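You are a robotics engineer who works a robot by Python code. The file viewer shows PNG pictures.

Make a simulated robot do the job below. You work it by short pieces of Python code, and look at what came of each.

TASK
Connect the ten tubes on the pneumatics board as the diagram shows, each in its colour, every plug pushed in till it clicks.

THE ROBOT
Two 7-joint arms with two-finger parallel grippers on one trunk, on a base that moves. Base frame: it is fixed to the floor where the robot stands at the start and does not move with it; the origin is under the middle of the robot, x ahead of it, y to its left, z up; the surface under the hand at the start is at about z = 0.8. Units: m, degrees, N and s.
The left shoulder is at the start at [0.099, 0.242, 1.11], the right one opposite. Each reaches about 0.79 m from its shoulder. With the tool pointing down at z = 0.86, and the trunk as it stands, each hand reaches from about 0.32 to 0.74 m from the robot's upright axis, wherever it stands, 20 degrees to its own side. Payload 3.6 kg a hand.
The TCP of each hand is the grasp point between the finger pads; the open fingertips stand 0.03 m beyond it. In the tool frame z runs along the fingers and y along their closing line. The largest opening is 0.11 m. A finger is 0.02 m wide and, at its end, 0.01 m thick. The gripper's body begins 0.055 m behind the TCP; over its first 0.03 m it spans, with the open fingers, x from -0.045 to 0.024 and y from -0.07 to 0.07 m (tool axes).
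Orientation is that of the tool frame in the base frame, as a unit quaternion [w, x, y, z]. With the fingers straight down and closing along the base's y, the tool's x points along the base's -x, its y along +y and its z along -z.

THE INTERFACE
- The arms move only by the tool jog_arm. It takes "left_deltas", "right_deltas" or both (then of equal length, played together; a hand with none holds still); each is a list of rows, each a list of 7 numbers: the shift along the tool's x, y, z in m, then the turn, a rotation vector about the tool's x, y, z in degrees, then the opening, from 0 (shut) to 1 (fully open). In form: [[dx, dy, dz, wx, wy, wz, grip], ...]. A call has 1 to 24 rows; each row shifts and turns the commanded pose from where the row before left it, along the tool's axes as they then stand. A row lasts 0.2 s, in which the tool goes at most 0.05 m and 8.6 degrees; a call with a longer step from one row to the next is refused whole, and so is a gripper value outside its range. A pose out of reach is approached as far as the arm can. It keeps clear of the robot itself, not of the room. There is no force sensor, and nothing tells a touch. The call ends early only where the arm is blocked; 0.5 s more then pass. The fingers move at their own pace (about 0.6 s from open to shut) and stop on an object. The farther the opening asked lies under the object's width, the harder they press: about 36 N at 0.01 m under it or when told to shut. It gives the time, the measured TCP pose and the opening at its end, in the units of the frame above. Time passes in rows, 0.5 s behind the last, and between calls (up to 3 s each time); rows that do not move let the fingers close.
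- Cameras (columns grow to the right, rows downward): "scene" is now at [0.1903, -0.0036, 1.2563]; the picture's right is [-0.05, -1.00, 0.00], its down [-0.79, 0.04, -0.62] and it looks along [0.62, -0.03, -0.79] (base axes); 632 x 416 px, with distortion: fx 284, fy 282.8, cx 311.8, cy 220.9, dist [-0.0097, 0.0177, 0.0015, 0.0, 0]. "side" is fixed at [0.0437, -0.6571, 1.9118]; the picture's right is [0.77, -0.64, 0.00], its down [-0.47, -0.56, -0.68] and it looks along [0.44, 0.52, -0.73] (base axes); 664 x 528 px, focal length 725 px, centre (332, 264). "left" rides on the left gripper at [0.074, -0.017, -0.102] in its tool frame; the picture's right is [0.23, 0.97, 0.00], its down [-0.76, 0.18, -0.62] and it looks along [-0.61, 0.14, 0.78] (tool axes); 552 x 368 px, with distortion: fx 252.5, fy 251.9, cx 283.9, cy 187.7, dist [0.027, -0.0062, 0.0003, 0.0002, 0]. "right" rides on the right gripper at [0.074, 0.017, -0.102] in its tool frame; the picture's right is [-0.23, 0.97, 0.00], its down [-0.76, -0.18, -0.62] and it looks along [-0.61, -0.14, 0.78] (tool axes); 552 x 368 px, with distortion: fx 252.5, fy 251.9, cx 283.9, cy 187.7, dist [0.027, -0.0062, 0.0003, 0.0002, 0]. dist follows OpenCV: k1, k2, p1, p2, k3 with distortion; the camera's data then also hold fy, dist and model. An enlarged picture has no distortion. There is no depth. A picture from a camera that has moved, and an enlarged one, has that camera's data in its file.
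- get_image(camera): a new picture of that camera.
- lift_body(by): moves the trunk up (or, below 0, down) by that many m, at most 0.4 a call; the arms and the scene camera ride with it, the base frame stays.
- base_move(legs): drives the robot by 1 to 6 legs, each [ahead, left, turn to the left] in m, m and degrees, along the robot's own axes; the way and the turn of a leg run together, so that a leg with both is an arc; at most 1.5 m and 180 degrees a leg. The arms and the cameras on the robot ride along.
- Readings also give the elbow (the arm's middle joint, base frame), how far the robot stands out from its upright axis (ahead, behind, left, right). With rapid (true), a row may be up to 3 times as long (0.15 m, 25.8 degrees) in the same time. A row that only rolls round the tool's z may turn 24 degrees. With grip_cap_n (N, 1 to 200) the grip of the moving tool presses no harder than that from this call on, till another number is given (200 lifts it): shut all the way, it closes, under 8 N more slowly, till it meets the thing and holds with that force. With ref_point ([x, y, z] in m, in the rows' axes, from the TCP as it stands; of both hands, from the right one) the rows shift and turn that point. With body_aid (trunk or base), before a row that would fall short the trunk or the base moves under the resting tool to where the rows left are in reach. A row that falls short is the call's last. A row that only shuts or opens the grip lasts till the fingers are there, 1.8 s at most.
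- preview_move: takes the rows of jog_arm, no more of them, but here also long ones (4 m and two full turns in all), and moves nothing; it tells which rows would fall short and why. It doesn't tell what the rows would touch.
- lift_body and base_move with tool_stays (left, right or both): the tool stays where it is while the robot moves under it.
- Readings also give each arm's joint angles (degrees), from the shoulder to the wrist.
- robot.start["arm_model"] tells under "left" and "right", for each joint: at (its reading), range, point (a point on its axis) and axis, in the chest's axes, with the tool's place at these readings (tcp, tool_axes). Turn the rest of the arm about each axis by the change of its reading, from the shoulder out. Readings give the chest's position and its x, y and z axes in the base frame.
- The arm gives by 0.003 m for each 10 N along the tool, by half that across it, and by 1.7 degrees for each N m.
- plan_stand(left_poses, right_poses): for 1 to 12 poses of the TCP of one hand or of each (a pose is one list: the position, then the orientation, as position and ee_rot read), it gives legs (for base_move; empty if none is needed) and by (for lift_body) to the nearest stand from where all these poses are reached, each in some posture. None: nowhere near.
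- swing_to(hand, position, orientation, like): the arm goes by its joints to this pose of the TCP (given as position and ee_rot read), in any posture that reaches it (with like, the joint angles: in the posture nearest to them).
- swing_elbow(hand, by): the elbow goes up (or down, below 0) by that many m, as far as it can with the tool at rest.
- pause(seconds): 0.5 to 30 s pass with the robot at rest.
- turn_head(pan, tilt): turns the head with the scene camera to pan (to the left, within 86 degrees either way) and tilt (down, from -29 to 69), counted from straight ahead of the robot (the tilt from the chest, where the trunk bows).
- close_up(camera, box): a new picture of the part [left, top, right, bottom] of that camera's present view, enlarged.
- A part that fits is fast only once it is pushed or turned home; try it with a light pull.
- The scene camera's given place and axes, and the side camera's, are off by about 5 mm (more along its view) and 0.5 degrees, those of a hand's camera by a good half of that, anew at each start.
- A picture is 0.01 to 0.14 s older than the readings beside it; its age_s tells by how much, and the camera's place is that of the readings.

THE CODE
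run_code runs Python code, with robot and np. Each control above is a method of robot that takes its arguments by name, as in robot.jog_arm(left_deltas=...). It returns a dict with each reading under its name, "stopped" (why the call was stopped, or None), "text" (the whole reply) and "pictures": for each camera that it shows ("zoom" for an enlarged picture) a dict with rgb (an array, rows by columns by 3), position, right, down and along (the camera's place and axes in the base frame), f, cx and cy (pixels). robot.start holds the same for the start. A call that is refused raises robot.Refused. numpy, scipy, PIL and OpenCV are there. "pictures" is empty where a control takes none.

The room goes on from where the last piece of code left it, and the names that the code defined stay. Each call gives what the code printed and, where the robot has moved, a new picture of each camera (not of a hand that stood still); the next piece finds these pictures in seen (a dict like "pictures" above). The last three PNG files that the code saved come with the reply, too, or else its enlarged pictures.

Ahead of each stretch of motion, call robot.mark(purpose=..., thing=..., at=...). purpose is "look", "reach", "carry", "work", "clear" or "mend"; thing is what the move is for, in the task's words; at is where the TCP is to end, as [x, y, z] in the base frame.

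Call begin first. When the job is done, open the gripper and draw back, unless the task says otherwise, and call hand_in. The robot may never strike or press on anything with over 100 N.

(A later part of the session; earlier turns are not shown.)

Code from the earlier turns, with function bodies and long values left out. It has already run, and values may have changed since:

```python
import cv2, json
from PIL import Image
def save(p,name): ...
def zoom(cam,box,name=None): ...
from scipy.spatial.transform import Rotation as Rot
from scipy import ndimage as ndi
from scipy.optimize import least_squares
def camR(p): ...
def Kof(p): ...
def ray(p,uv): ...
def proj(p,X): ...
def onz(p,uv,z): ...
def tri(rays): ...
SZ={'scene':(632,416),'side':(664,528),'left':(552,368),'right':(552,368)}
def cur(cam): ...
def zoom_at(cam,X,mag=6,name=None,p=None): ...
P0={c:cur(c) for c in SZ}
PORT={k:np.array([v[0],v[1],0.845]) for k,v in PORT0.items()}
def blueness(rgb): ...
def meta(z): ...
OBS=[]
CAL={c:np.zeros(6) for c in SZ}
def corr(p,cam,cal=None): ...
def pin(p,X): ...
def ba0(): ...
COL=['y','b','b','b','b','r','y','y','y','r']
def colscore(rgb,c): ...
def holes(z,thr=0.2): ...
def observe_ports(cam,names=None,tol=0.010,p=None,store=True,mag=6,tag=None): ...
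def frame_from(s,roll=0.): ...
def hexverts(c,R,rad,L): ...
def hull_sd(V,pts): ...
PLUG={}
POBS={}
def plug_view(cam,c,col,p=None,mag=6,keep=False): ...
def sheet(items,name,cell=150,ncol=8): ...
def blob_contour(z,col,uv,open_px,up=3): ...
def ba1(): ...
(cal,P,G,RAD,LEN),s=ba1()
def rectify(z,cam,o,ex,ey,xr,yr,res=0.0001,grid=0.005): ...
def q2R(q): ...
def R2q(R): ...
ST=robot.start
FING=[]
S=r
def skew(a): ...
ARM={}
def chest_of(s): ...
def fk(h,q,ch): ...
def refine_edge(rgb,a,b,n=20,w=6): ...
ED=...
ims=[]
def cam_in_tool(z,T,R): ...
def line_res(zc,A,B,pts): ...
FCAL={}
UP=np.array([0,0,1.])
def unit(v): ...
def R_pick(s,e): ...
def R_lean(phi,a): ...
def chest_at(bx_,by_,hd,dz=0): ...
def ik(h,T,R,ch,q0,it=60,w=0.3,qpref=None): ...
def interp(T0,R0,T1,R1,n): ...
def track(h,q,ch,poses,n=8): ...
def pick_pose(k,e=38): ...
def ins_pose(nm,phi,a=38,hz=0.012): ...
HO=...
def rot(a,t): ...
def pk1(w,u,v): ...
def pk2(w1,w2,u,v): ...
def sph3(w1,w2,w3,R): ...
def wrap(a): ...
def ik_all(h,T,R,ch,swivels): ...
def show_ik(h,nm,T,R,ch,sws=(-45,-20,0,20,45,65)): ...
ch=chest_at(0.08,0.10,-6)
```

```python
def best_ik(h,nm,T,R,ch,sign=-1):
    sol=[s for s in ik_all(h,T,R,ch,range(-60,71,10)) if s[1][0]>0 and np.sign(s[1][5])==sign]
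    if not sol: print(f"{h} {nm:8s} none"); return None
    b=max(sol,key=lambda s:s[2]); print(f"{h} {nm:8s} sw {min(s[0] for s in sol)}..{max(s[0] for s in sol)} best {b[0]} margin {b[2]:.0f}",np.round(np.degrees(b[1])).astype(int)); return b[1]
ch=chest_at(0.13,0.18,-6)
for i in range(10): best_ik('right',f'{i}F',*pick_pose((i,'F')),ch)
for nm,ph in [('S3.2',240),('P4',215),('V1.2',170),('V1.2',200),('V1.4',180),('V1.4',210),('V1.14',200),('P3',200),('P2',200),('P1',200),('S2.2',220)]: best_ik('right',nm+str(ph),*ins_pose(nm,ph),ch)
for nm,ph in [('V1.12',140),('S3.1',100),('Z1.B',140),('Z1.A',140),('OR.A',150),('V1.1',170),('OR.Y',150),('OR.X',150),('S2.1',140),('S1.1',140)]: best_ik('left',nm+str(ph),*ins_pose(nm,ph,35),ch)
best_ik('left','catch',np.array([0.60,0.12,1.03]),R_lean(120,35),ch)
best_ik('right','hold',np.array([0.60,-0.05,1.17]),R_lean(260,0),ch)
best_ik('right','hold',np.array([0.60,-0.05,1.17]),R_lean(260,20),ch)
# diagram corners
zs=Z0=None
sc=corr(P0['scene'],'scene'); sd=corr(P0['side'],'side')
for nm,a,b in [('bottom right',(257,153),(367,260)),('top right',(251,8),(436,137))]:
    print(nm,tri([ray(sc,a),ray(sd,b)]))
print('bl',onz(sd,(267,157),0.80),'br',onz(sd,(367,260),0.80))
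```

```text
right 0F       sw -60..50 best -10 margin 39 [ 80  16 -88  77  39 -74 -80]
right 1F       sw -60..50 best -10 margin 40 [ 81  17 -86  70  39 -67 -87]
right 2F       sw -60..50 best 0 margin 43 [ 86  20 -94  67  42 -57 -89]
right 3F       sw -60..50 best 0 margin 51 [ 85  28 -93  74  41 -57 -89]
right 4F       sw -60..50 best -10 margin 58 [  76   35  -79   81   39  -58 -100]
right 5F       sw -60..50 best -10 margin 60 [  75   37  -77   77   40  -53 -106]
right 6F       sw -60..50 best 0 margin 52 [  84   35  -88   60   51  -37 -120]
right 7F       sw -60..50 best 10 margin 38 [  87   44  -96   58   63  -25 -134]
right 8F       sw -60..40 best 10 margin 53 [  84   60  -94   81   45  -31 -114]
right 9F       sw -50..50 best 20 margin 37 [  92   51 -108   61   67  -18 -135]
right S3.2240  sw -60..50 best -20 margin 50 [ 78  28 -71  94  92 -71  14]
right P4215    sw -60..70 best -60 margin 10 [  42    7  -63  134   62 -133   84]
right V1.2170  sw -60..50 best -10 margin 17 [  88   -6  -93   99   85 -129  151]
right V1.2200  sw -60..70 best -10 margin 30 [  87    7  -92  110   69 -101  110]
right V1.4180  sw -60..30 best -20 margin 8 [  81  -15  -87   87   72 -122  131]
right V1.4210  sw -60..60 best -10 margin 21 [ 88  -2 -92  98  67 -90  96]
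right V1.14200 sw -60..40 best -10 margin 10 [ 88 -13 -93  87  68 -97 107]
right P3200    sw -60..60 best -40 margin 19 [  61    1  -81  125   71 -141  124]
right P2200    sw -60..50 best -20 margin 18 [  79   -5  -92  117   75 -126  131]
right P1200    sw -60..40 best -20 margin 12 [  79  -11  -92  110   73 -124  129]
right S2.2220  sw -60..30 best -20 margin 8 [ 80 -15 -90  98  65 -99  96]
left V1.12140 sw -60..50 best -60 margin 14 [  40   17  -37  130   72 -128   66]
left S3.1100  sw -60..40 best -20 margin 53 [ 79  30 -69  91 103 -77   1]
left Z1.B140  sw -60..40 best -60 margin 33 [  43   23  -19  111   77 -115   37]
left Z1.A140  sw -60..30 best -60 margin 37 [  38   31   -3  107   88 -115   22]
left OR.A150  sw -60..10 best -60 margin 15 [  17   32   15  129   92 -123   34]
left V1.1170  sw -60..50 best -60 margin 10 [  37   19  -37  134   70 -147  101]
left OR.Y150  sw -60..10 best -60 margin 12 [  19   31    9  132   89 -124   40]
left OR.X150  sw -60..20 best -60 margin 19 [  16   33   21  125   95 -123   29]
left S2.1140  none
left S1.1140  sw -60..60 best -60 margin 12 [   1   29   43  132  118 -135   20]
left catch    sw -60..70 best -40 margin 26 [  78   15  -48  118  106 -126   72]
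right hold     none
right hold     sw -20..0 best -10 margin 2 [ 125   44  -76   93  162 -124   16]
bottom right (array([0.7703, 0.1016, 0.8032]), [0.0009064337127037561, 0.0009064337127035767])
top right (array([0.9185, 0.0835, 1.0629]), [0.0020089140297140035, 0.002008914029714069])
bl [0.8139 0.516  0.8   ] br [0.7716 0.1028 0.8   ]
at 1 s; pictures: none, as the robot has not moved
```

```python
ch=chest_at(0.095,0.13,-6)
T,R=pick_pose((8,'F')); Th=T-R[:,2]*0.06+UP*0.07
qh=best_ik('right','hover8',Th,R,ch)
for sw,q,mg in ik_all('right',Th,R,ch,[-10,0,10,20]): print(sw,np.round(np.degrees(q)),mg)
q0=np.radians(S['right_joint angles'])
for f in np.linspace(0,1,9):
    t,r_,pts,_=fk('right',q0+(qh-q0)*f,ch); print(round(f,2),t,r_[:,2],pts[5])
print('left tcp',fk('left',np.radians(S['left_joint angles']),ch)[0])
def R_zs(phi,lean,roll):
    return R_lean(phi,lean)@Rot.from_euler('z',roll,degrees=True).as_matrix()
sv=np.array([np.sin(np.radians(38)),0,np.cos(np.radians(38))])
for ph,ln,ro in [(210,20,-60),(210,30,-60),(200,30,-60),(190,35,-60),(200,35,-80),(230,20,-40),(180,40,-60)]:
    R=R_zs(ph,ln,ro); s_=R@sv
    print(ph,ln,ro,'exit az',round(np.degrees(np.arctan2(-s_[1],-s_[0]))),'tilt',round(np.degrees(np.arccos(-s_[2]))),end=' ')
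    best_ik('right','hold',np.array([0.63,-0.10,1.14]),R,ch)
```

```text
right hover8   sw -60..30 best -30 margin 45 [  55   52  -34   99   58  -73 -127]
-10 [  75.   61.  -64.   99.   58.  -61. -116.] 44.882142130798584
-10 [  75.   61.  -64.   99. -154.   61.   31.] 9.568159329651428
0 [  90.   63.  -85.   99.   58.  -55. -111.] 44.882142130798584
0 [  90.   63.  -85.   99. -151.   55.   40.] 12.743557642024697
10 [ 106.   63. -106.   99.   56.  -48. -104.] 41.00545942126946
10 [ 106.   63. -106.   99. -149.   48.   50.] 14.89980519076955
20 [ 120.   60. -125.   99.   53.  -42.  -97.] 22.17432377351089
20 [ 120.   60. -125.   99. -148.   42.   61.] 15.6876416128377
20 [-60. 120.  55.  99.  53. -42. -97.] 6.005100540634027
20 [ -60.  120.   55.   99. -148.   42.   61.] 6.005100540634027
0.0 [ 0.4492 -0.0778  1.0826] [-0.0021 -0.0006 -1.    ] [ 0.4496 -0.0776  1.2726]
0.12 [ 0.451  -0.0139  1.0898] [-0.1205  0.4191 -0.8999] [ 0.4739 -0.0934  1.2608]
0.25 [0.4627 0.0378 1.1339] [-0.1837  0.7931 -0.5808] [ 0.4976 -0.1128  1.2443]
0.38 [0.5046 0.0523 1.1988] [-0.0793  0.9889 -0.1258] [ 0.5197 -0.1355  1.2227]
0.5 [0.5805 0.0168 1.2473] [0.2189 0.9376 0.27  ] [ 0.5389 -0.1613  1.196 ]
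0.62 [ 0.6699 -0.0612  1.243 ] [0.6098 0.6762 0.4134] [ 0.5541 -0.1897  1.1645]
0.75 [ 0.7377 -0.1576  1.173 ] [0.9147 0.3297 0.2338] [ 0.564  -0.2203  1.1286]
0.88 [ 0.7543 -0.2444  1.0562] [ 0.9837  0.0429 -0.1746] [ 0.5675 -0.2526  1.0894]
1.0 [ 0.7123 -0.3042  0.9312] [ 0.7821 -0.0962 -0.6157] [ 0.5637 -0.286   1.0481]
left tcp [0.5835 0.2608 1.129 ]
210 20 -60 exit az 118 tilt 32 right hold     sw -30..50 best -10 margin 26 [ 119   39  -74   93  138 -118    1]
210 30 -60 exit az 133 tilt 33 right hold     sw -50..40 best -20 margin 37 [ 109   42  -61  101  127 -115    1]
200 30 -60 exit az 123 tilt 33 right hold     sw -40..50 best -10 margin 40 [ 118   44  -73  103  124 -108    9]
190 35 -60 exit az 121 tilt 35 right hold     sw -40..40 best -20 margin 36 [ 107   41  -59  108  118 -121   28]
200 35 -80 exit az 141 tilt 45 right hold     sw -50..40 best -30 margin 37 [  99   38  -48  107  120 -126   -2]
230 20 -40 exit az 116 tilt 26 right hold     sw -40..30 best -20 margin 21 [ 111   37  -63   89  143 -127    5]
180 40 -60 exit az 117 tilt 37 right hold     sw -40..40 best -20 margin 32 [ 105   39  -58  112  112 -127   43]
at 1 s; pictures: none, as the robot has not moved
```

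```python
T,R=pick_pose((8,'F')); Th=T-R[:,2]*0.05+UP*0.06
robot.mark(purpose='reach',thing='yellow tube for S3.2 to V1.12',at=[float(v) for v in T])
r=robot.turn_head(pan=-5,tilt=52)
r=robot.base_move(legs=[[0.095,0.13,-6]]); print(r['stopped'],r['robot x, y, heading'],r['time_s'])
S=r; ch=chest_of(S)
sol=[s for s in ik_all('right',Th,R,ch,[0]) if s[1][0]>0 and s[1][5]<0]
like=[float(v) for v in np.degrees(sol[0][1])]; print(like)
r=robot.swing_to(hand='right',position=[float(v) for v in Th],orientation=R2q(R),like=like); S=r
print(r['text']); print(Th,R2q(R))
```

```text
None [0.0997, 0.1233, -5.6] 4.6
[86.90467264469679, 62.47700691419706, -83.64306723199182, 98.2449388950247, 54.49238532855584, -53.62247260168805, -109.37981564497079]
Traceback (most recent call last):
  File "code22", line 9, in <module>
    r=robot.swing_to(hand='right',position=[float(v) for v in Th],orientation=R2q(R),like=like); S=r
Refused: it found no way there; nothing moved
at 5 s; pictures: scene, right, left, side
```

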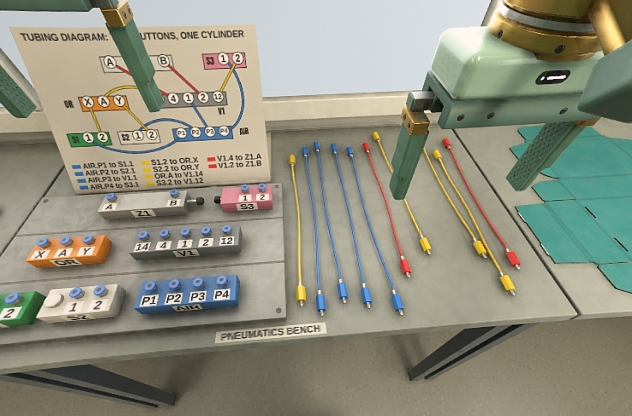

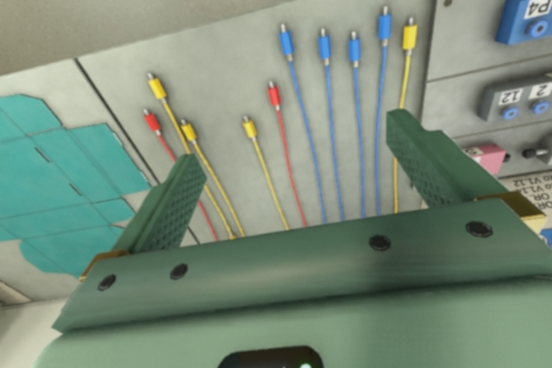

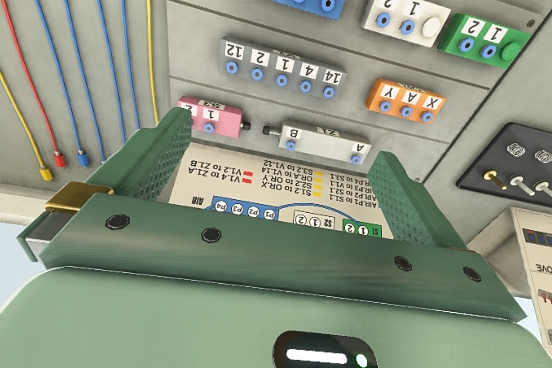

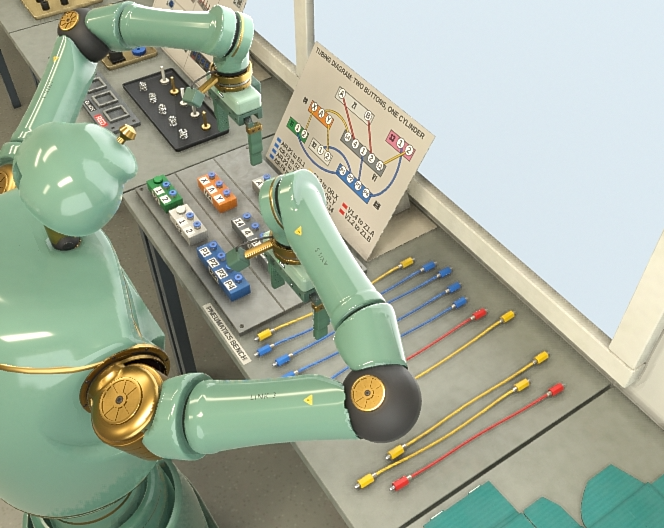

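```python
print(S['text'])
P1_={c:cur(c) for c in SZ}
for h in('left','right'):
    T_=np.array(S[h+'_position']); R_=q2R(S[h+'_ee_rot']); print(h,R_.T@(P1_[h]['position']-T_), fk(h,np.radians(S[h+'_joint angles']),chest_of(S))[0]-T_)
for c in SZ:
    g=observe_ports(c,tag=c+'2',p=P1_[c]); print(c,{k:round(float(v['e'])*1000,2) for k,v in g.items()})
q0=np.radians(S['right_joint angles']); ch=chest_of(S)
def swing_dev(h,q0,q1,ch):
    Ts=np.array([fk(h,q0+(q1-q0)*f,ch)[0] for f in np.linspace(0,1,17)]); a,b=Ts[0],Ts[-1]
    f=np.clip((Ts-a)@(b-a)/((b-a)@(b-a)),0,1); return np.linalg.norm(Ts-a-f[:,None]*(b-a),axis=1).max(),min(a[2],b[2])-Ts[:,2].min()
res_=[]
for dz in(0.06,0.12,0.18):
  for e in(38,50):
    for yaw in(0,20,40):
      for ro in (0,30,60):
        R_=Rot.from_euler('z',yaw,degrees=True).as_matrix()@R_pick(PLUG[(8,'F')]['s'],e)@Rot.from_euler('z',ro,degrees=True).as_matrix()
        T_=T-R[:,2]*0.05+UP*dz
        for sw,q,mg in ik_all('right',T_,R_,ch,[-10,10,25,35]):
            if q[0]>0 and q[5]<0: res_.append((round(swing_dev('right',q0,q,ch)[0],3),dz,e,yaw,ro,sw,np.round(np.degrees(q)).astype(int)))
res_.sort(key=lambda a:a[0])
for a in res_[:10]: print(a)
for a in [a for a in res_ if a[3]==0 and a[4]==0][:8]: print(a)
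```

```text
time_s: 4.6
left_position: [0.588, 0.2578, 1.1277]
left_ee_rot: [-0.001, 0.05, 0.999, 0.0]
left_width: 0.11
left_joint angles: [138.3, 39.0, -98.7, 99.4, 162.4, -123.4, 103.7]
left_elbow: [0.4505, 0.5058, 1.2585]
right_position: [0.4574, -0.0811, 1.0823]
right_ee_rot: [-0.001, 0.049, 0.999, 0.001]
right_width: 0.1097
right_joint angles: [127.1, 45.7, -83.1, 125.1, -104.6, 123.5, -140.2]
right_elbow: [0.365, -0.3508, 1.2125]
trunk travel left (down, up): [-0.227, 0.536]
robot x, y, heading: [0.0997, 0.1233, -5.6]
stands out: [0.529, 0.324, 0.484, 0.51]
chest position: [0.1784, 0.1157, 1.1163]
chest axes: [[0.9704, -0.0978, -0.2209], [0.1003, 0.995, 0.0], [0.2198, -0.0221, 0.9753]]
head pan, tilt: [-5.0, 52.0]
left [ 0.0721 -0.0165 -0.1031] [-0.0002 -0.0002  0.0032]
right [ 0.0743  0.0167 -0.1021] [-0.0021 -0.0003  0.0023]
scene {'S1.2': 0.37, 'S2.1': 0.3, 'S2.2': 0.32, 'P1': 0.36, 'P2': 0.38, 'P3': 0.41, 'P4': 0.38, 'OR.X': 0.35, 'OR.A': 0.35, 'OR.Y': 0.33, 'V1.14': 0.42, 'V1.4': 0.42, 'V1.1': 0.43, 'V1.2': 0.38, 'V1.12': 0.42, 'Z1.A': 0.42, 'Z1.B': 0.49, 'S3.1': 0.48, 'S3.2': 0.4}
side {'S1.1': 0.21, 'S1.2': 0.27, 'S2.1': 0.26, 'S2.2': 0.3, 'P1': 0.29, 'P2': 0.23, 'P4': 0.24, 'OR.X': 0.27, 'OR.A': 0.31, 'OR.Y': 0.31, 'V1.14': 0.2, 'V1.4': 0.21, 'Z1.A': 0.23}
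left {'S1.1': 1.22, 'S1.2': 1.3, 'S2.1': 1.31, 'S2.2': 1.31, 'OR.X': 1.12, 'OR.A': 1.11, 'OR.Y': 1.16, 'V1.14': 1.14, 'V1.4': 1.17, 'V1.1': 1.17, 'V1.2': 1.28, 'V1.12': 1.38, 'Z1.A': 1.0, 'Z1.B': 1.0, 'S3.1': 1.2}
right {'P4': 2.06, 'V1.2': 2.2, 'V1.12': 1.95}
(np.float64(0.159), 0.06, 38, 20, 0, 35, array([ 130,   55, -146,   91,   74,   -8, -140]))
(np.float64(0.159), 0.06, 38, 20, 30, 35, array([ 130,   55, -146,   91,   74,   -8, -110]))
(np.float64(0.159), 0.06, 38, 20, 60, 35, array([ 130,   55, -146,   91,   74,   -8,  -80]))
(np.float64(0.164), 0.06, 38, 0, 0, 35, array([ 130,   51, -145,   98,   42,  -34,  -79]))
(np.float64(0.164), 0.06, 38, 0, 30, 35, array([ 130,   51, -145,   98,   42,  -34,  -49]))
(np.float64(0.164), 0.06, 38, 0, 60, 35, array([ 130,   51, -145,   98,   42,  -34,  -19]))
(np.float64(0.174), 0.06, 38, 0, 0, 25, array([ 122,   57, -131,   98,   48,  -39,  -90]))
(np.float64(0.174), 0.06, 38, 0, 30, 25, array([ 122,   57, -131,   98,   48,  -39,  -60]))
(np.float64(0.174), 0.06, 38, 0, 60, 25, array([ 122,   57, -131,   98,   48,  -39,  -30]))
(np.float64(0.176), 0.06, 38, 20, 0, 25, array([ 121,   60, -132,   91,   80,  -16, -149]))
(np.float64(0.164), 0.06, 38, 0, 0, 35, array([ 130,   51, -145,   98,   42,  -34,  -79]))
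(np.float64(0.174), 0.06, 38, 0, 0, 25, array([ 122,   57, -131,   98,   48,  -39,  -90]))
(np.float64(0.181), 0.12, 38, 0, 0, 25, array([ 133,   57, -136,  100,   61,  -41,  -98]))
(np.float64(0.193), 0.06, 38, 0, 0, 10, array([ 103,   62, -104,   98,   53,  -48, -102]))
(np.float64(0.194), 0.06, 50, 0, 0, 35, array([ 131,   48, -143,   92,   79,  -35, -110]))
(np.float64(0.196), 0.18, 38, 0, 0, 25, array([ 143,   55, -139,  100,   74,  -43, -106]))
(np.float64(0.204), 0.12, 38, 0, 0, 10, array([ 115,   63, -110,  100,   64,  -51, -107]))
(np.float64(0.206), 0.06, 50, 0, 0, 25, array([ 123,   53, -130,   92,   78,  -44, -113]))
at 5 s; pictures: 226_zoom.png, 227_zoom.png, 228_zoom.png
```

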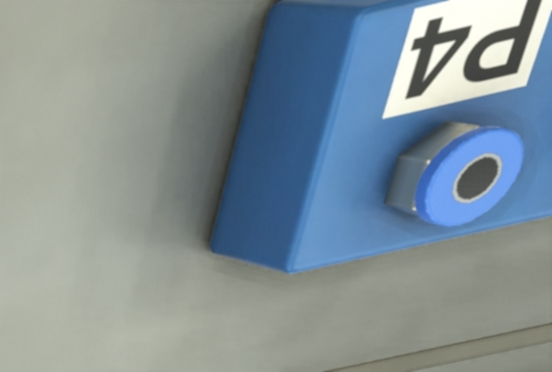

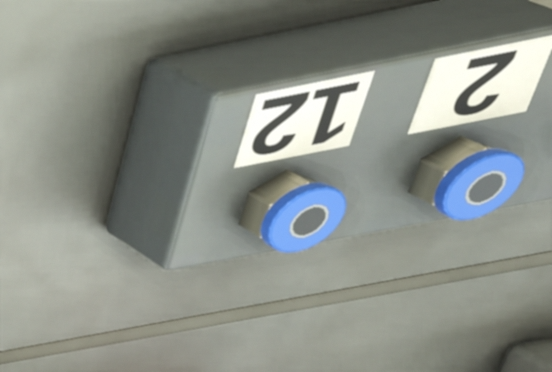

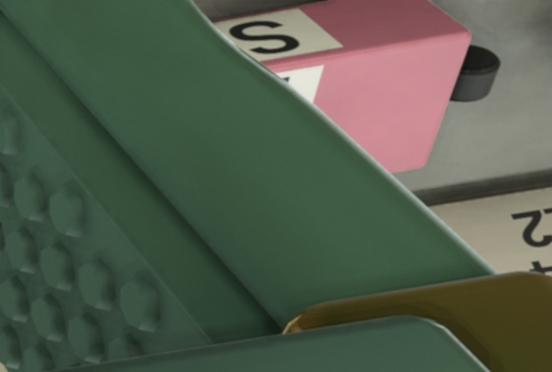

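```python
# hand camera poses in the finger frame, free of reading noise
CT={}
for (h,sg,z,T_,R_,w) in FING:
    zc=corr(cam_in_tool(z,T_,R_),h,{h:FCAL[h][:6]}); CT[h]=(np.array(zc['position']),camR(zc))
T,R=pick_pose((8,'F')); Th=T-R[:,2]*0.05+UP*0.06
sol=[s for s in ik_all('right',Th,R,ch,[25]) if s[1][0]>0 and s[1][5]<0]
like=[float(v) for v in np.degrees(sol[0][1])]; print(like)
r=robot.swing_to(hand='right',position=[float(v) for v in Th],orientation=R2q(R),like=like); S=r
print(r['text']); print(Th,R2q(R))
```

```text
[121.54709886794141, 56.82149568174804, -131.07888519471948, 98.2449388950247, 47.51981282299997, -38.88237899004264, -89.75497005393211]
time_s: 8.7
left_position: [0.5875, 0.2575, 1.1278]
left_ee_rot: [-0.001, 0.05, 0.999, 0.0]
left_width: 0.11
left_joint angles: [137.8, 39.0, -98.5, 99.4, 162.1, -123.4, 103.8]
left_elbow: [0.4505, 0.5058, 1.2585]
right_position: [0.7204, -0.3061, 0.9141]
right_ee_rot: [0.026, 0.898, -0.054, 0.436]
right_width: 0.1097
right_joint angles: [120.0, 57.6, -128.7, 98.1, 48.9, -39.6, -92.1]
right_elbow: [0.3318, -0.3966, 1.1509]
trunk travel left (down, up): [-0.227, 0.536]
robot x, y, heading: [0.0995, 0.1231, -5.6]
stands out: [0.692, 0.324, 0.484, 0.569]
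chest position: [0.1779, 0.116, 1.1159]
chest axes: [[0.9708, -0.0979, -0.219], [0.1003, 0.995, 0.0001], [0.2179, -0.022, 0.9757]]
head pan, tilt: [-5.0, 52.0]
[ 0.7202 -0.3051  0.9149] [0.026795134211418558, 0.8971134462889505, -0.0549381666093043, 0.43755146339575063]
at 9 s; pictures: scene, right, side
```

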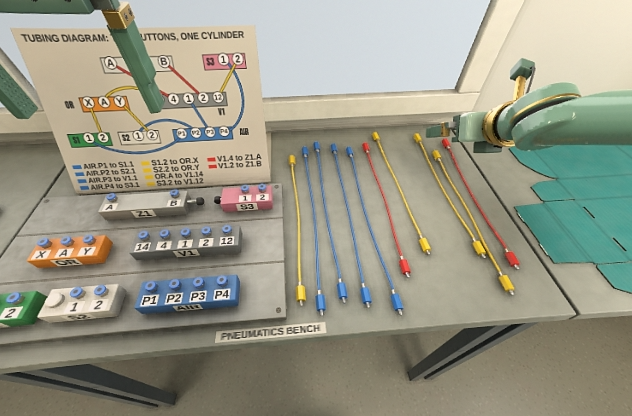

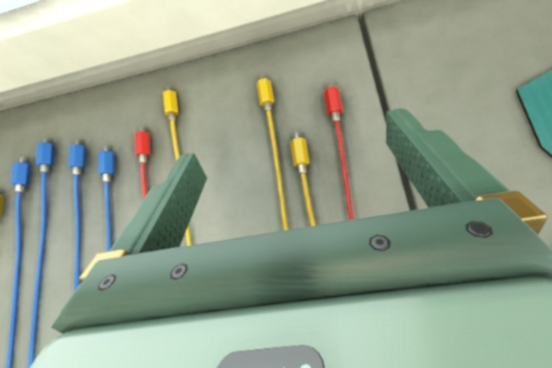

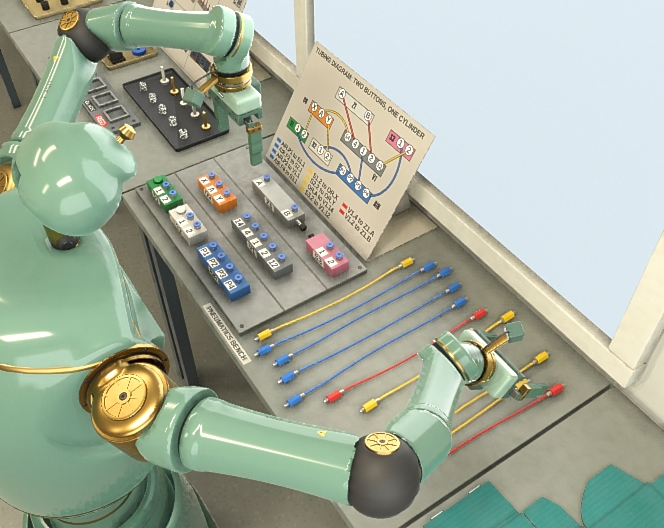

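```python
def fit_point(o,g,cam_pose=None):
    """image position of the plug's centre and apparent scale from its outline"""
    zc=cam_pose or corr(o['p'],o['cam']); V=pin(zc,hexverts(g['c'],frame_from(g['s']),RAD,LEN)); c=pin(zc,g['c'])[0]
    d0=o['con'].mean(0)-V.mean(0)
    def res(x):
        cs,sn=np.cos(x[3]),np.sin(x[3])
        return hull_sd((V-c)@np.array([[cs,sn],[-sn,cs]])*x[2]+c+x[:2],o['con'])
    s=least_squares(res,[d0[0],d0[1],1,0],loss='cauchy',f_scale=0.8,x_scale=[1,1,.01,.01])
    return c+s.x[:2],s.x[2],np.degrees(s.x[3]),float(np.mean(np.abs(s.fun)<1.5))
PTOBS=[]
def add_plug_obs(k,o,tag,verbose=False):
    uv,sc,ang,inl=fit_point(o,PLUG[k])
    ok=inl>0.75 and abs(sc-1)<0.05
    if verbose: print(k,tag,round(sc,3),round(ang,1),round(inl,2),ok)
    if ok: PTOBS.append(dict(cam=o['cam'],name=k,uv=uv-0.5,p=o['p'],tag=tag))
for k in POBS:
    for o in POBS[k]: add_plug_obs(k,o,o['cam']+'0')
print(len(PTOBS))
Pn={c:cur(c) for c in SZ}; items=[]
for cam,keys in [('right',[(i,'F') for i in range(1,10)]),('scene',list(PLUG)),('side',[(i,'N') for i in range(10)]+[(i,'F') for i in(8,9)])]:
    for k in keys:
        o=plug_view(cam,PLUG[k]['c'],COL[k[0]],p=Pn[cam],keep=True)
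        if o is None or len(o['con'])<20: continue
        add_plug_obs(k,o,cam+'3',cam=='right')
        if cam=='right': items.append((o['rgb'],o['con'],None,str(k)))
g=observe_ports('side',tag='side3',p=Pn['side']); g=observe_ports('scene',tag='scene3',p=Pn['scene'])
sheet(items,'a.png',cell=220,ncol=5)
def ba2(verbose=True):
    obs=OBS+PTOBS
    for o in obs:
        if o['cam']=='side': o['tag']='side'
    tags=sorted({o['tag'] for o in obs if o['cam']!='side'}); cams=list(SZ); names=list(PORT)+list(PLUG)
    nv=24+6*len(tags); ti={t:24+6*i for i,t in enumerate(tags)}; ni={n:nv+2+2*i for i,n in enumerate(names)}
    ci=np.array([6*cams.index(o['cam']) for o in obs]); vi=np.array([ti.get(o['tag'],-1) for o in obs]); pi_=np.array([ni[o['name']] for o in obs])
    isplug=np.array([not isinstance(o['name'],str) for o in obs])
    Rc=np.array([camR(o['p']) for o in obs]); Pc=np.array([o['p']['position'] for o in obs]); Kc=np.array([[o['p']['f'],o['p']['cx'],o['p']['cy']] for o in obs]); UV=np.array([o['uv'] for o in obs])+0.5
    sig=np.where(isplug,0.6,0.25)[:,None]; ar=np.arange(6)
    def res(x):
        d=x[ci[:,None]+ar]+np.where(vi[:,None]>=0,x[vi[:,None]+ar],0)
        X=np.c_[x[pi_],x[pi_+1],np.where(isplug,x[nv+1],x[nv])]
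        Xc=np.einsum('nij,ni->nj',Rc,X-Pc)-d[:,:3]; Xc=Rot.from_rotvec(d[:,3:]).inv().apply(Xc)
        r=[((Kc[:,:1]*Xc[:,:2]/Xc[:,2:]+Kc[:,1:]-UV)/sig).ravel()]
        for i,c in enumerate(cams):
            s=1 if c in('scene','side') else 0.55
            r+=[x[6*i:6*i+3]/(np.array([.003,.003,.005])*s),x[6*i+3:6*i+6]/(np.radians(0.35)*s)]
        for t in tags: r+=[x[ti[t]:ti[t]+3]/0.0008,x[ti[t]+3:ti[t]+6]/np.radians(0.06)]
        return np.concatenate(r)
    x0=np.r_[np.concatenate([CAL[c] for c in cams]),np.zeros(6*len(tags)),PORT['P1'][2],PLUG[(0,'F')]['c'][2],np.array([PORT[n][:2] if isinstance(n,str) else PLUG[n]['c'][:2] for n in names]).ravel()]
    s=least_squares(res,x0,x_scale='jac',loss='soft_l1',max_nfev=60); x=s.x
    for i,c in enumerate(cams): CAL[c]=x[6*i:6*i+6].copy()
    for n in names:
        if isinstance(n,str): PORT[n]=np.r_[x[ni[n]:ni[n]+2],x[nv]]
        else: PLUG[n]['c']=np.r_[x[ni[n]:ni[n]+2],x[nv+1]]
    VIEW={t:x[ti[t]:ti[t]+6].copy() for t in tags}
    if verbose:
        for c in cams: print(c,CAL[c][:3]*1000,np.degrees(CAL[c][3:]))
        for t in tags: print(t,VIEW[t][:3]*1000,np.degrees(VIEW[t][3:]))
        rr=s.fun[:2*len(obs)].reshape(-1,2)*sig; print('rms ports',rr[~isplug].std(),'plugs',rr[isplug].std(),'z',x[nv],x[nv+1])
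    return VIEW
VIEW=ba2()
print(PLUG[(8,'F')],PORT['P1'],PORT['S3.2'])
```

```text
45
(1, 'F') right3 1.011 -0.4 0.95 True
(2, 'F') right3 1.009 -0.4 0.95 True
(3, 'F') right3 1.007 -0.2 0.95 True
(4, 'F') right3 1.012 -0.1 0.95 True
(5, 'F') right3 0.992 -0.2 0.9 True
(6, 'F') right3 1.044 -0.5 0.88 True
(7, 'F') right3 1.014 -0.7 0.99 True
(8, 'F') right3 1.02 -0.3 0.99 True
(9, 'F') right3 1.01 -0.4 0.98 True
scene [1.6653 0.0633 5.4865] [0.2051 0.2926 0.3823]
side [ 0.0011 -0.6359 -0.2972] [-0.0826 -0.0925 -0.0707]
left [-2.8579  0.3566 -2.5594] [ 0.0469  0.0043 -0.0233]
right [-2.9674  0.9535  1.1263] [ 0.1315  0.0875 -0.0912]
left0 [-0.0078 -0.4705 -0.4974] [-0.0219  0.0036  0.028 ]
left2 [-0.3598  0.6148  0.2795] [ 0.0275 -0.0031 -0.0311]
right0 [ 0.0094  0.0649 -0.0819] [-0.0014 -0.0455 -0.0165]
right2 [-0.0399  0.0822 -0.6985] [-0.0004  0.0151  0.0091]
right3 [-0.3344  0.0477  1.4103] [ 0.0127  0.0337 -0.0011]
scene0 [ 0.0365 -0.1668 -0.3255] [-0.0116  0.0054 -0.0058]
scene1 [ 0.0663 -0.1564  0.2784] [-0.0045  0.0278 -0.0172]
scene2 [-0.0487  0.1805  0.0702] [ 0.0119 -0.0146  0.016 ]
scene3 [0.0497 0.1476 0.0634] [ 0.0095 -0.01    0.0149]
rms ports 0.09046798122999324 plugs 0.3182395090363725 z 0.8512176644564697 0.8061850807247997
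{'c': array([ 0.7748, -0.3135,  0.8062]), 's': array([ 0.9925, -0.122 ,  0.    ])} [0.5246 0.3014 0.8512] [0.7052 0.1145 0.8512]
at 9 s; pictures: a.png
```

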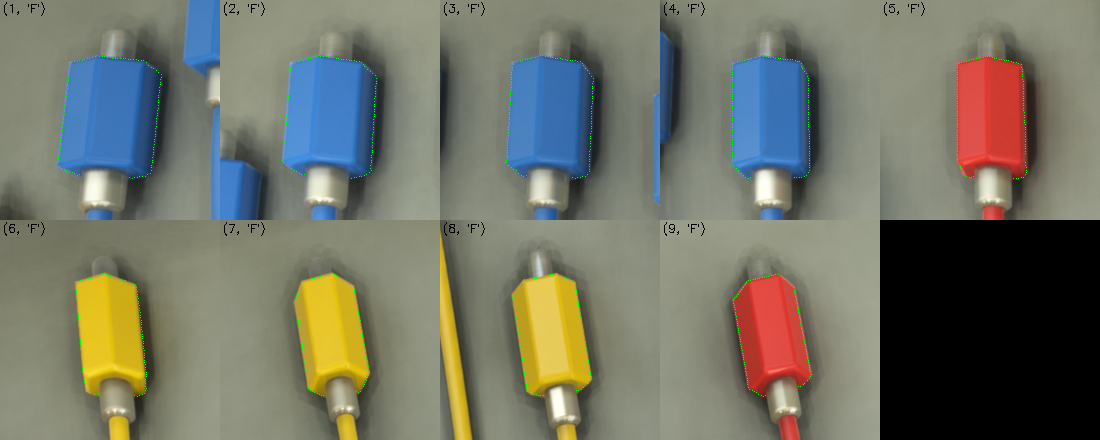

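```python
def slerp(Ra,Rb,f): return Ra@Rot.from_rotvec(Rot.from_matrix(Ra.T@Rb).as_rotvec()*f).as_matrix()
def ang(Ra,Rb): return np.degrees(np.linalg.norm(Rot.from_matrix(Ra.T@Rb).as_rotvec()))
CMD={'right':(Th.copy(),R.copy()),'left':(np.array([0.5877,0.2576,1.1290]),q2R(S['left_ee_rot']))}
GRIP={'left':1.0,'right':1.0}
def V(T,R,g=None,v=0.04,b=0.45): return dict(T=np.array(T,float),R=R,g=g,v=v,b=b)
def dense(h,vias,start=None):
    T0,R0=start or CMD[h]; P=[V(T0,R0,GRIP[h])]+[dict(v) for v in vias]
    for i in range(1,len(P)):
        if P[i]['g'] is None: P[i]['g']=P[i-1]['g']
    mix=lambda a,b,f:(a[0]+(b[0]-a[0])*f,slerp(a[1],b[1],f),a[2]+(b[2]-a[2])*f,a[3]+(b[3]-a[3])*f)
    pt=lambda i,j:(P[i]['T'],P[i]['R'],P[i]['g'],P[j]['v'])
    out=[pt(0,1)]; n=len(P)-1
    for i in range(1,n+1):
        f0=P[i-1]['b'] if i>1 else 0; f1=1-P[i]['b'] if i<n else 1
        for f in np.linspace(f0,f1,16)[1:]: out.append(mix(pt(i-1,i),pt(i,i),f))
        if i<n and P[i]['b']>0:
            a=mix(pt(i-1,i),pt(i,i),f1); c=mix(pt(i,i+1),pt(i+1,i+1),P[i]['b']); m=(P[i]['T'],P[i]['R'],P[i]['g'],(a[3]+c[3])/2)
            for f in np.linspace(0,1,25)[1:]: out.append(mix(mix(a,m,f),mix(m,c,f),f))
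    cost=np.r_[0,np.cumsum([max(np.linalg.norm(b[0]-a[0])/b[3],ang(a[1],b[1])/8.1,1e-7) for a,b in zip(out[:-1],out[1:])])]
    return out,cost,mix
def nrows(D): 
    c=D[1][-1]; return int(np.ceil(c+(1.0 if c>1.5 else 0)))
def sample(D,N):
    out,cost,mix=D; w=np.ones(N)
    if N>=3: w[0]=w[-1]=0.5
    s=np.cumsum(w)/w.sum()*cost[-1]; res=[]
    for x in s:
        j=min(max(np.searchsorted(cost,x),1),len(cost)-1); res.append(mix(out[j-1],out[j],np.clip((x-cost[j-1])/(cost[j]-cost[j-1]),0,1)))
    return res
def rows_of(start,poses):
    T,R=start; rows=[]
    for p in poses:
        rows.append([float(v) for v in np.r_[R.T@(p[0]-T),np.degrees(Rot.from_matrix(R.T@p[1]).as_rotvec()),np.clip(p[2],0,1)]]); T,R=p[0],p[1]
    return rows
def plan(left=None,right=None,N=None,stretch=True):
    D={h:dense(h,v) for h,v in(('left',left),('right',right)) if v}
    N=max([nrows(d) for d in D.values()]+[N or 1]); PS={}
    for h,d in D.items():
        n=N if stretch is True or (stretch and h in stretch) else nrows(d)
        ps=sample(d,n); PS[h]=ps+[ps[-1]]*(N-n)
    return PS,N
def report(r,hs=('left','right')):
    for h in hs:
        T,R=CMD[h]; Rm=q2R(r[h+'_ee_rot'])
        print(f"{h}: at {r[h+'_position']} off {np.round((np.array(r[h+'_position'])-T)*1000,1)} mm {ang(R,Rm):.2f} deg w {r[h+'_width']} q {np.round(r[h+'_joint angles']).astype(int)} elbow {r[h+'_elbow']}")
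def run(PS,N,**kw):
    global S
    k=int(np.ceil(N/24)); cuts=[int(round(N*i/k)) for i in range(k+1)]
    for a,b in zip(cuts[:-1],cuts[1:]):
        args={h+'_deltas':rows_of(CMD[h],ps[a:b]) for h,ps in PS.items()}
        r=robot.jog_arm(**args,**kw); S=r
        for h,ps in PS.items(): CMD[h]=(ps[b-1][0].copy(),ps[b-1][1].copy()); GRIP[h]=float(ps[b-1][2])
        if r['stopped']:
            print('STOPPED',r['stopped']); print(r['text'])
            for h in PS: CMD[h]=(np.array(r[h+'_position']),q2R(r[h+'_ee_rot']))
            raise RuntimeError('stopped')
    print('rows',N,'t',r['time_s']); report(r,list(PS)); return r
def go(left=None,right=None,N=None,stretch=True,**kw): return run(*plan(left,right,N,stretch),**kw)
def preview(left=None,right=None,N=None,stretch=True):
    PS,N=plan(left,right,N,stretch); idx=np.unique(np.round(np.linspace(0,N-1,min(N,24))).astype(int))
    r=robot.preview_move(**{h+'_deltas':rows_of(CMD[h],[ps[i] for i in idx]) for h,ps in PS.items()}); print('rows',N,r['text']); return r
def grip(h,g,**kw):
    global S
    S=robot.jog_arm(**{h+'_deltas':[[0,0,0,0,0,0,float(g)]]},**kw); GRIP[h]=float(g); print('grip',S['stopped'],S['time_s']); report(S,[h]); return S
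def mark(purpose,thing,at): robot.mark(purpose=purpose,thing=thing,at=[round(float(v),4) for v in at])
def corr_view(p,cam,tag): return corr(p,cam,{cam:CAL[cam]+VIEW[tag]})
g=PLUG[(8,'F')]; Rf=frame_from(g['s'])
z=zoom_at('right',g['c']-g['s']*0.01,2.5,p=corr(Pn['right'],'right'))
Image.fromarray(rectify(corr_view(z,'right','right3'),None,g['c']-UP*0.003,-Rf[:,1],-Rf[:,0],(-0.05,0.05),(-0.03,0.05),res=0.00015)).save('a.png')
# where the fingers stand by the camera, against the readings
pc=corr_view(Pn['right'],'right','right3')
Rw=camR(pc)@CT['right'][1].T; Tw=pc['position']-Rw@CT['right'][0]
print('finger tip by camera',Tw+Rw@[-.01,0,.03],'by command',Th+R@[-.01,0,.03],'by reading',np.array(S['right_position'])+q2R(S['right_ee_rot'])@[-.01,0,.03],ang(Rw,R))
```

```text
finger tip by camera [ 0.7376 -0.3083  0.8903] by command [ 0.7376 -0.3072  0.8885] by reading [ 0.7377 -0.3082  0.8877] 0.5434130380268868
at 9 s; pictures: a.png
```

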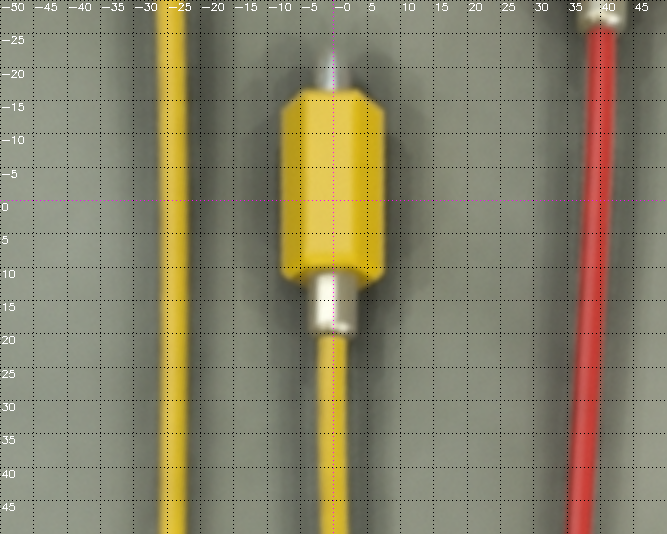

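```python
E=38
def pick_pose(k,e=E,h=0.006,back=0.0015):
    g=PLUG[k]; R=R_pick(g['s'],e); corner=g['c']-UP*h-g['s']*back
    return corner-R@np.array([-0.01,0,0.03]),R
T,R=pick_pose((8,'F'))
mark('reach','yellow tube for S3.2 to V1.12',T)
go(right=[V(T+UP*0.016,R,g=0.022/0.11,v=0.03)],N=5)
pr=cur('right')
z=zoom_at('right',PLUG[(8,'F')]['c']+UP*0.008,3.5,'a.png',p=corr(pr,'right'))
```

```text
rows 5 t 10.0
right: at [0.7564, -0.3112, 0.8422] off [ 0.4  0.  -0.3] mm 0.34 deg w 0.0223 q [ 105   50 -122   83   40  -32  -90] elbow [0.3687, -0.3684, 1.1032]
at 10 s; pictures: scene, right, side, a.png
```

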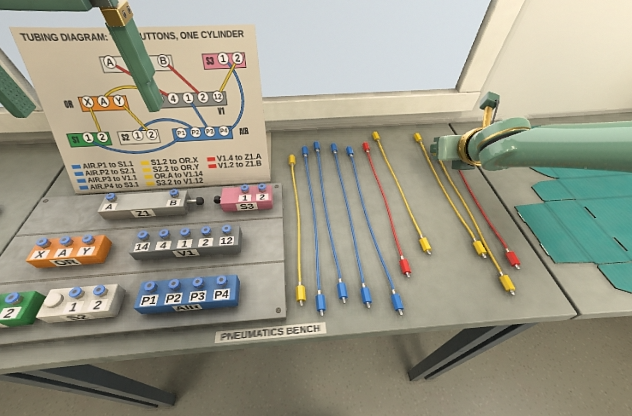

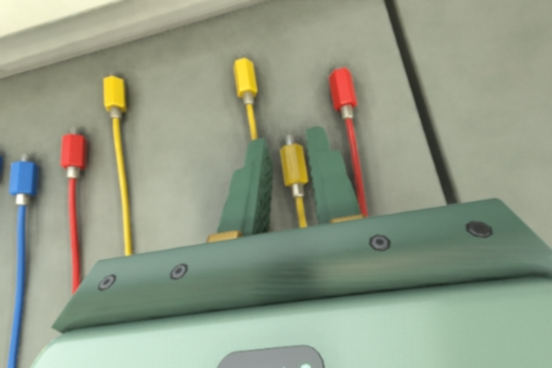

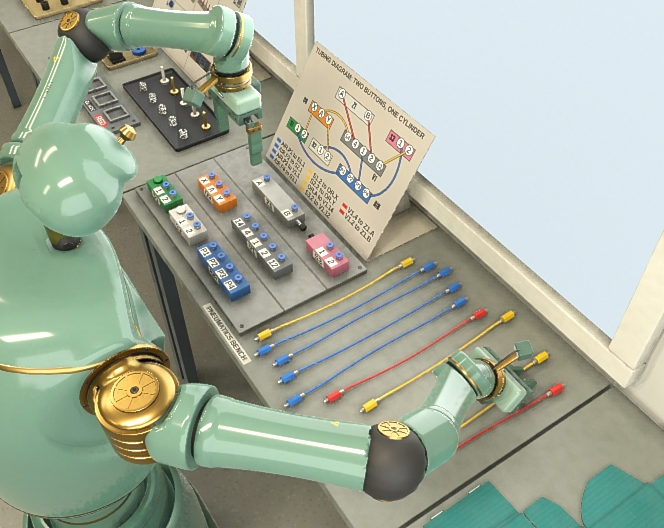

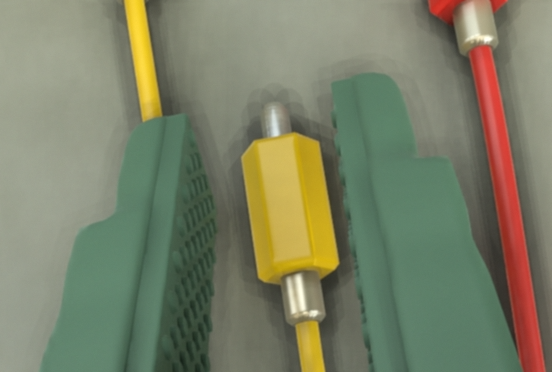

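```python
for k in [(i,'F') for i in range(4,10)]:
    o=plug_view('right',PLUG[k]['c'],COL[k[0]],p=pr,keep=True)
    if o is not None: add_plug_obs(k,o,'right4',True)
VIEW=ba2(); print(PLUG[(8,'F')])
Tm=np.array(S['right_position']); Rm=q2R(S['right_ee_rot'])
print('cam in tool (reading)',Rm.T@(pr['position']-Tm),' (command)',CMD['right'][1].T@(pr['position']-CMD['right'][0]))
print('cam axes in tool',(Rm.T@camR(pr)).T,(CMD['right'][1].T@camR(pr)).T, (q2R(ST['right_ee_rot']).T@camR(P0['right'])).T,sep='\n')
z=zoom_at('right',Tm+Rm@[0,0,0.024],6,p=corr(pr,'right')); FZ=z
pc=corr_view(z,'right','right4')
im=z['rgb'].copy(); w=S['right_width']
for sg in(1,-1):
    y=sg*(w/2+0.0008); Vv=pin(pc,CMD['right'][0]+np.array([[-.01,y,0],[-.01,y,.03],[.01,y,.03],[.01,y,0]])@CMD['right'][1].T)
    cv2.polylines(im,[np.round(Vv).astype(np.int32)],False,(255,255,0),1)
Image.fromarray(cv2.resize(im,None,fx=2,fy=2,interpolation=cv2.INTER_CUBIC)).save('a.png')
z2=zoom_at('side',Tm+Rm@[0,0,0.01],6,'b.png',p=corr(cur('side'),'side'))
```

```text
(4, 'F') right4 0.989 0.2 0.85 True
(5, 'F') right4 0.99 0.3 0.89 True
(6, 'F') right4 1.0 0.0 0.87 True
(7, 'F') right4 1.0 -0.4 0.98 True
(9, 'F') right4 0.995 0.0 0.97 True
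scene [1.8852 0.3923 5.3404] [0.2054 0.2948 0.3876]
side [-0.3544 -0.2595 -0.2912] [-0.0808 -0.0875 -0.067 ]
left [-3.0169  0.0253 -2.7991] [ 0.0463  0.0018 -0.0179]
right [-3.199   0.4915  0.8524] [ 0.1061  0.0843 -0.0983]
left0 [ 0.0189 -0.532  -0.4956] [-0.0215  0.0038  0.0286]
left2 [-0.402   0.5424  0.2694] [ 0.027  -0.0036 -0.031 ]
right0 [ 0.034   0.0409 -0.0503] [ 0.0017 -0.047  -0.0051]
right2 [-0.028   0.1341 -0.6823] [0.0069 0.0059 0.0192]
right3 [0.1395 0.8063 1.5397] [0.0038 0.0383 0.019 ]
right4 [-0.616  -1.0234 -0.072 ] [-0.0033  0.0064 -0.0531]
scene0 [-0.0002 -0.1615 -0.3533] [-0.0117  0.0057 -0.0057]
scene1 [ 0.0095 -0.1182  0.3445] [-0.0047  0.0268 -0.0172]
scene2 [0.0031 0.1707 0.0531] [ 0.0121 -0.0143  0.0159]
scene3 [0.102  0.138  0.0472] [ 0.0096 -0.0098  0.0149]
rms ports 0.0909138290741513 plugs 0.34139069490552265 z 0.8512623500214693 0.8062298959629854
{'c': array([ 0.7743, -0.3137,  0.8062]), 's': array([ 0.9925, -0.122 ,  0.    ])}
cam in tool (reading) [ 0.0725  0.0182 -0.1028]  (command) [ 0.0731  0.0182 -0.1018]
cam axes in tool
[[-0.2286  0.9735 -0.0013]
 [-0.7609 -0.1795 -0.6235]
 [-0.6073 -0.1415  0.7818]]
[[-0.2274  0.9738 -0.0006]
 [-0.7578 -0.1773 -0.628 ]
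 [-0.6116 -0.1423  0.7782]]
[[-0.2243  0.9745  0.    ]
 [-0.7615 -0.1752 -0.6241]
 [-0.6082 -0.14    0.7814]]
at 10 s; pictures: a.png, b.png
```

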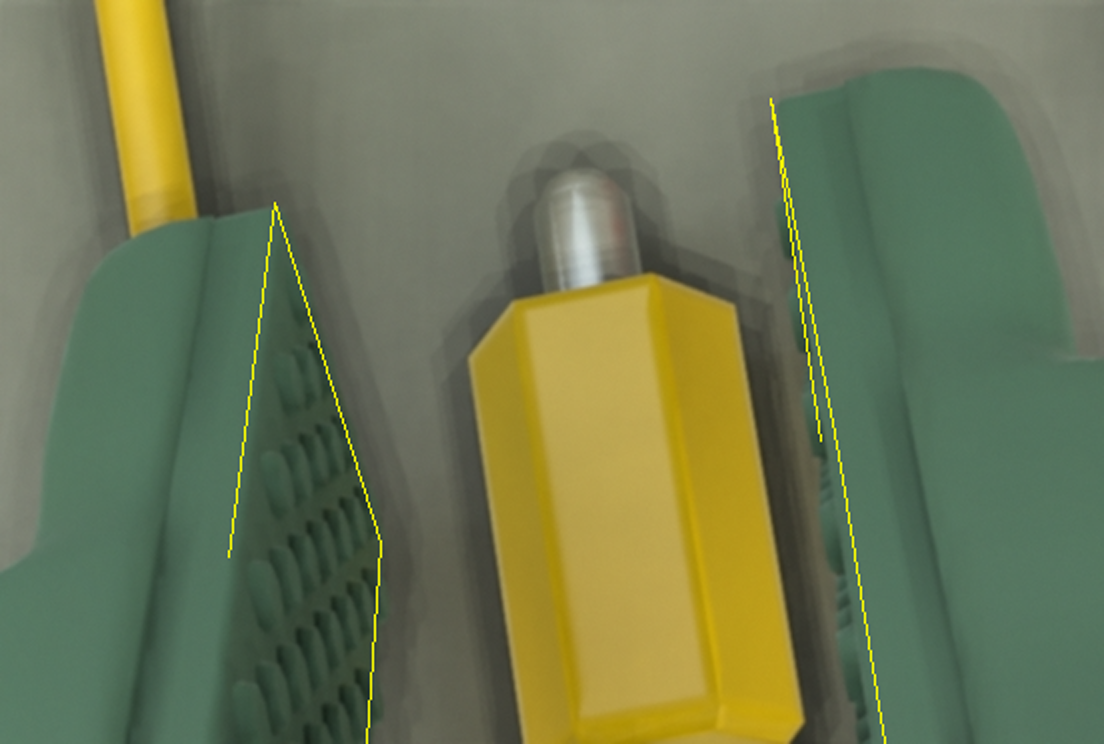

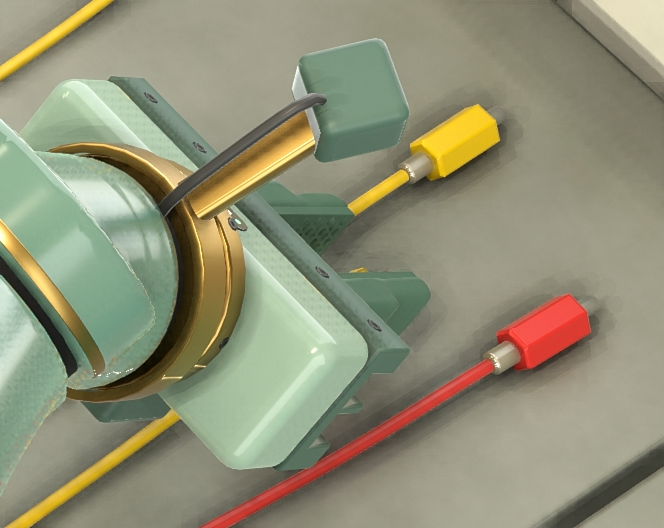

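```python
# camera-in-tool from nominal mount + bundle correction
def nominal_mount(h):
    sg=1 if h=='right' else -1
    pos=np.array([0.074,0.017*sg,-0.102]); al=unit([-0.6079,-0.1410*sg,0.7814]); rt=unit([-0.2260*sg,0.9741,0]); rt=unit(rt-al*(rt@al))
    return pos,np.array([rt,np.cross(al,rt),al]).T
for h in CT:
    p_,R_=nominal_mount(h); CT[h]=(p_+R_@CAL[h][:3],R_@Rot.from_rotvec(CAL[h][3:]).as_matrix()); print(h,CT[h][0])
T,R=pick_pose((8,'F'))
go(right=[V(T,R,v=0.008)])
zb=zoom_at('right',T+R@[0,0,0.027],6,p=corr(cur('right'),'right'))
grip('right',0.0)
za=zoom_at('right',T+R@[0,0,0.027],6,p=corr(cur('right'),'right'))
Image.fromarray(np.hstack([zb['rgb'],za['rgb']])).save('a.png')
```

```text
left [ 0.075  -0.0203 -0.1042]
right [ 0.0738  0.0137 -0.1016]
rows 3 t 10.9
right: at [0.7561, -0.3113, 0.8267] off [0.6 0.1 0.1] mm 0.34 deg w 0.0223 q [ 102   50 -121   81   37  -31  -88] elbow [0.3709, -0.3717, 1.0916]
grip None 11.5
right: at [0.7561, -0.3114, 0.827] off [ 0.6 -0.   0.4] mm 0.06 deg w 0.0137 q [ 102   50 -120   81   36  -31  -88] elbow [0.368, -0.3728, 1.0926]
at 12 s; pictures: scene, right, side, a.png
```

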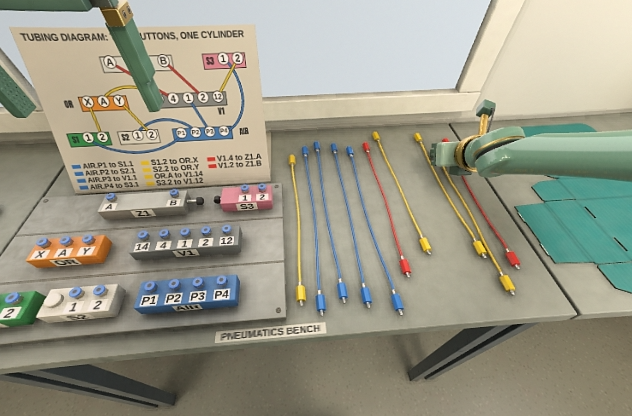

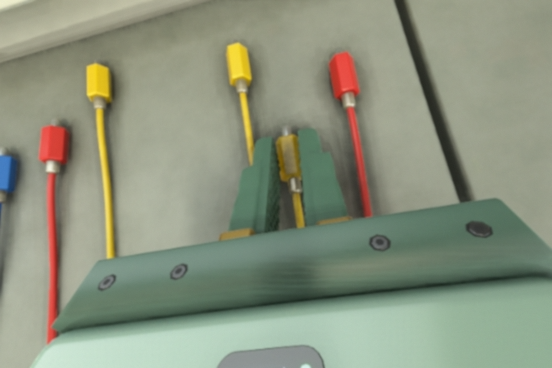

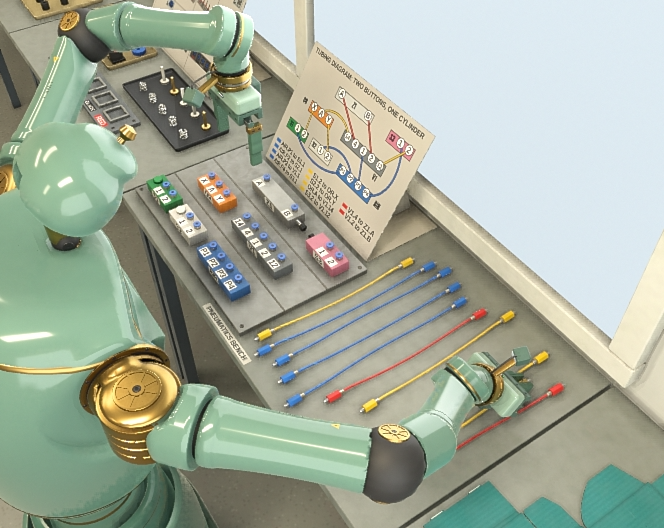

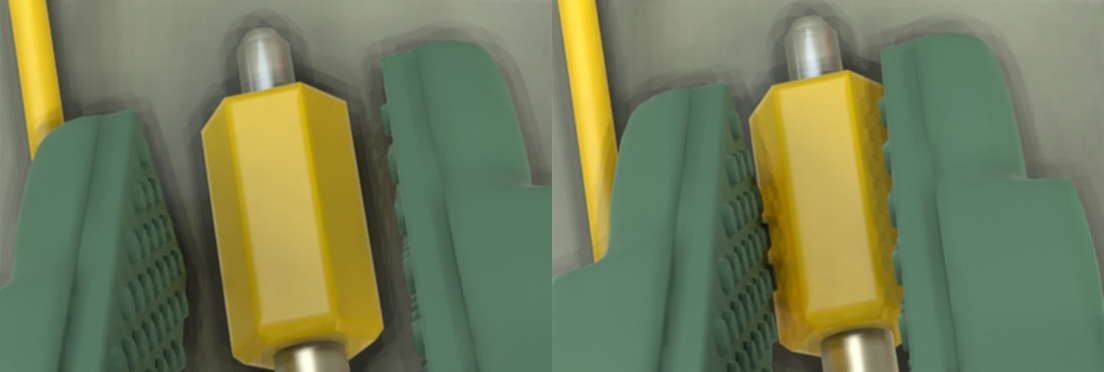

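```python
Rh=R_zs(200,30,-60); T0,R0=CMD['right']; print(ang(R0,Rh))
vias=[V(T0+[-0.008,0,0.05],slerp(R0,Rh,0.04),v=0.025),V([0.66,-0.305,1.03],slerp(R0,Rh,0.45)),V([0.56,-0.28,1.15],Rh)]
preview(right=vias)
```

```text
101.91874937500442
rows 15 every row is in reach
at 12 s; pictures: scene, side
```

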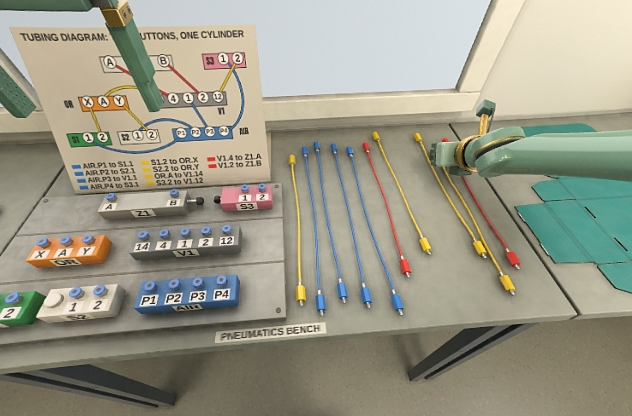

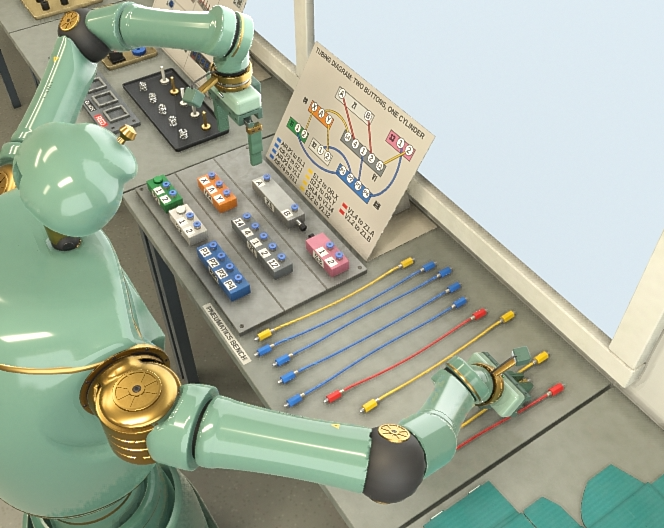

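```python
def lookat_scene_print(): pass
mark('carry','yellow tube for S3.2 to V1.12',vias[-1]['T'])
go(right=vias)
```

```text
rows 15 t 15.0
right: at [0.5605, -0.2795, 1.1514] off [0.5 0.5 1.4] mm 0.27 deg w 0.0137 q [ 152   72 -110  106  138 -100  -20] elbow [0.229, -0.4215, 1.1966]
at 15 s; pictures: scene, right, side
```

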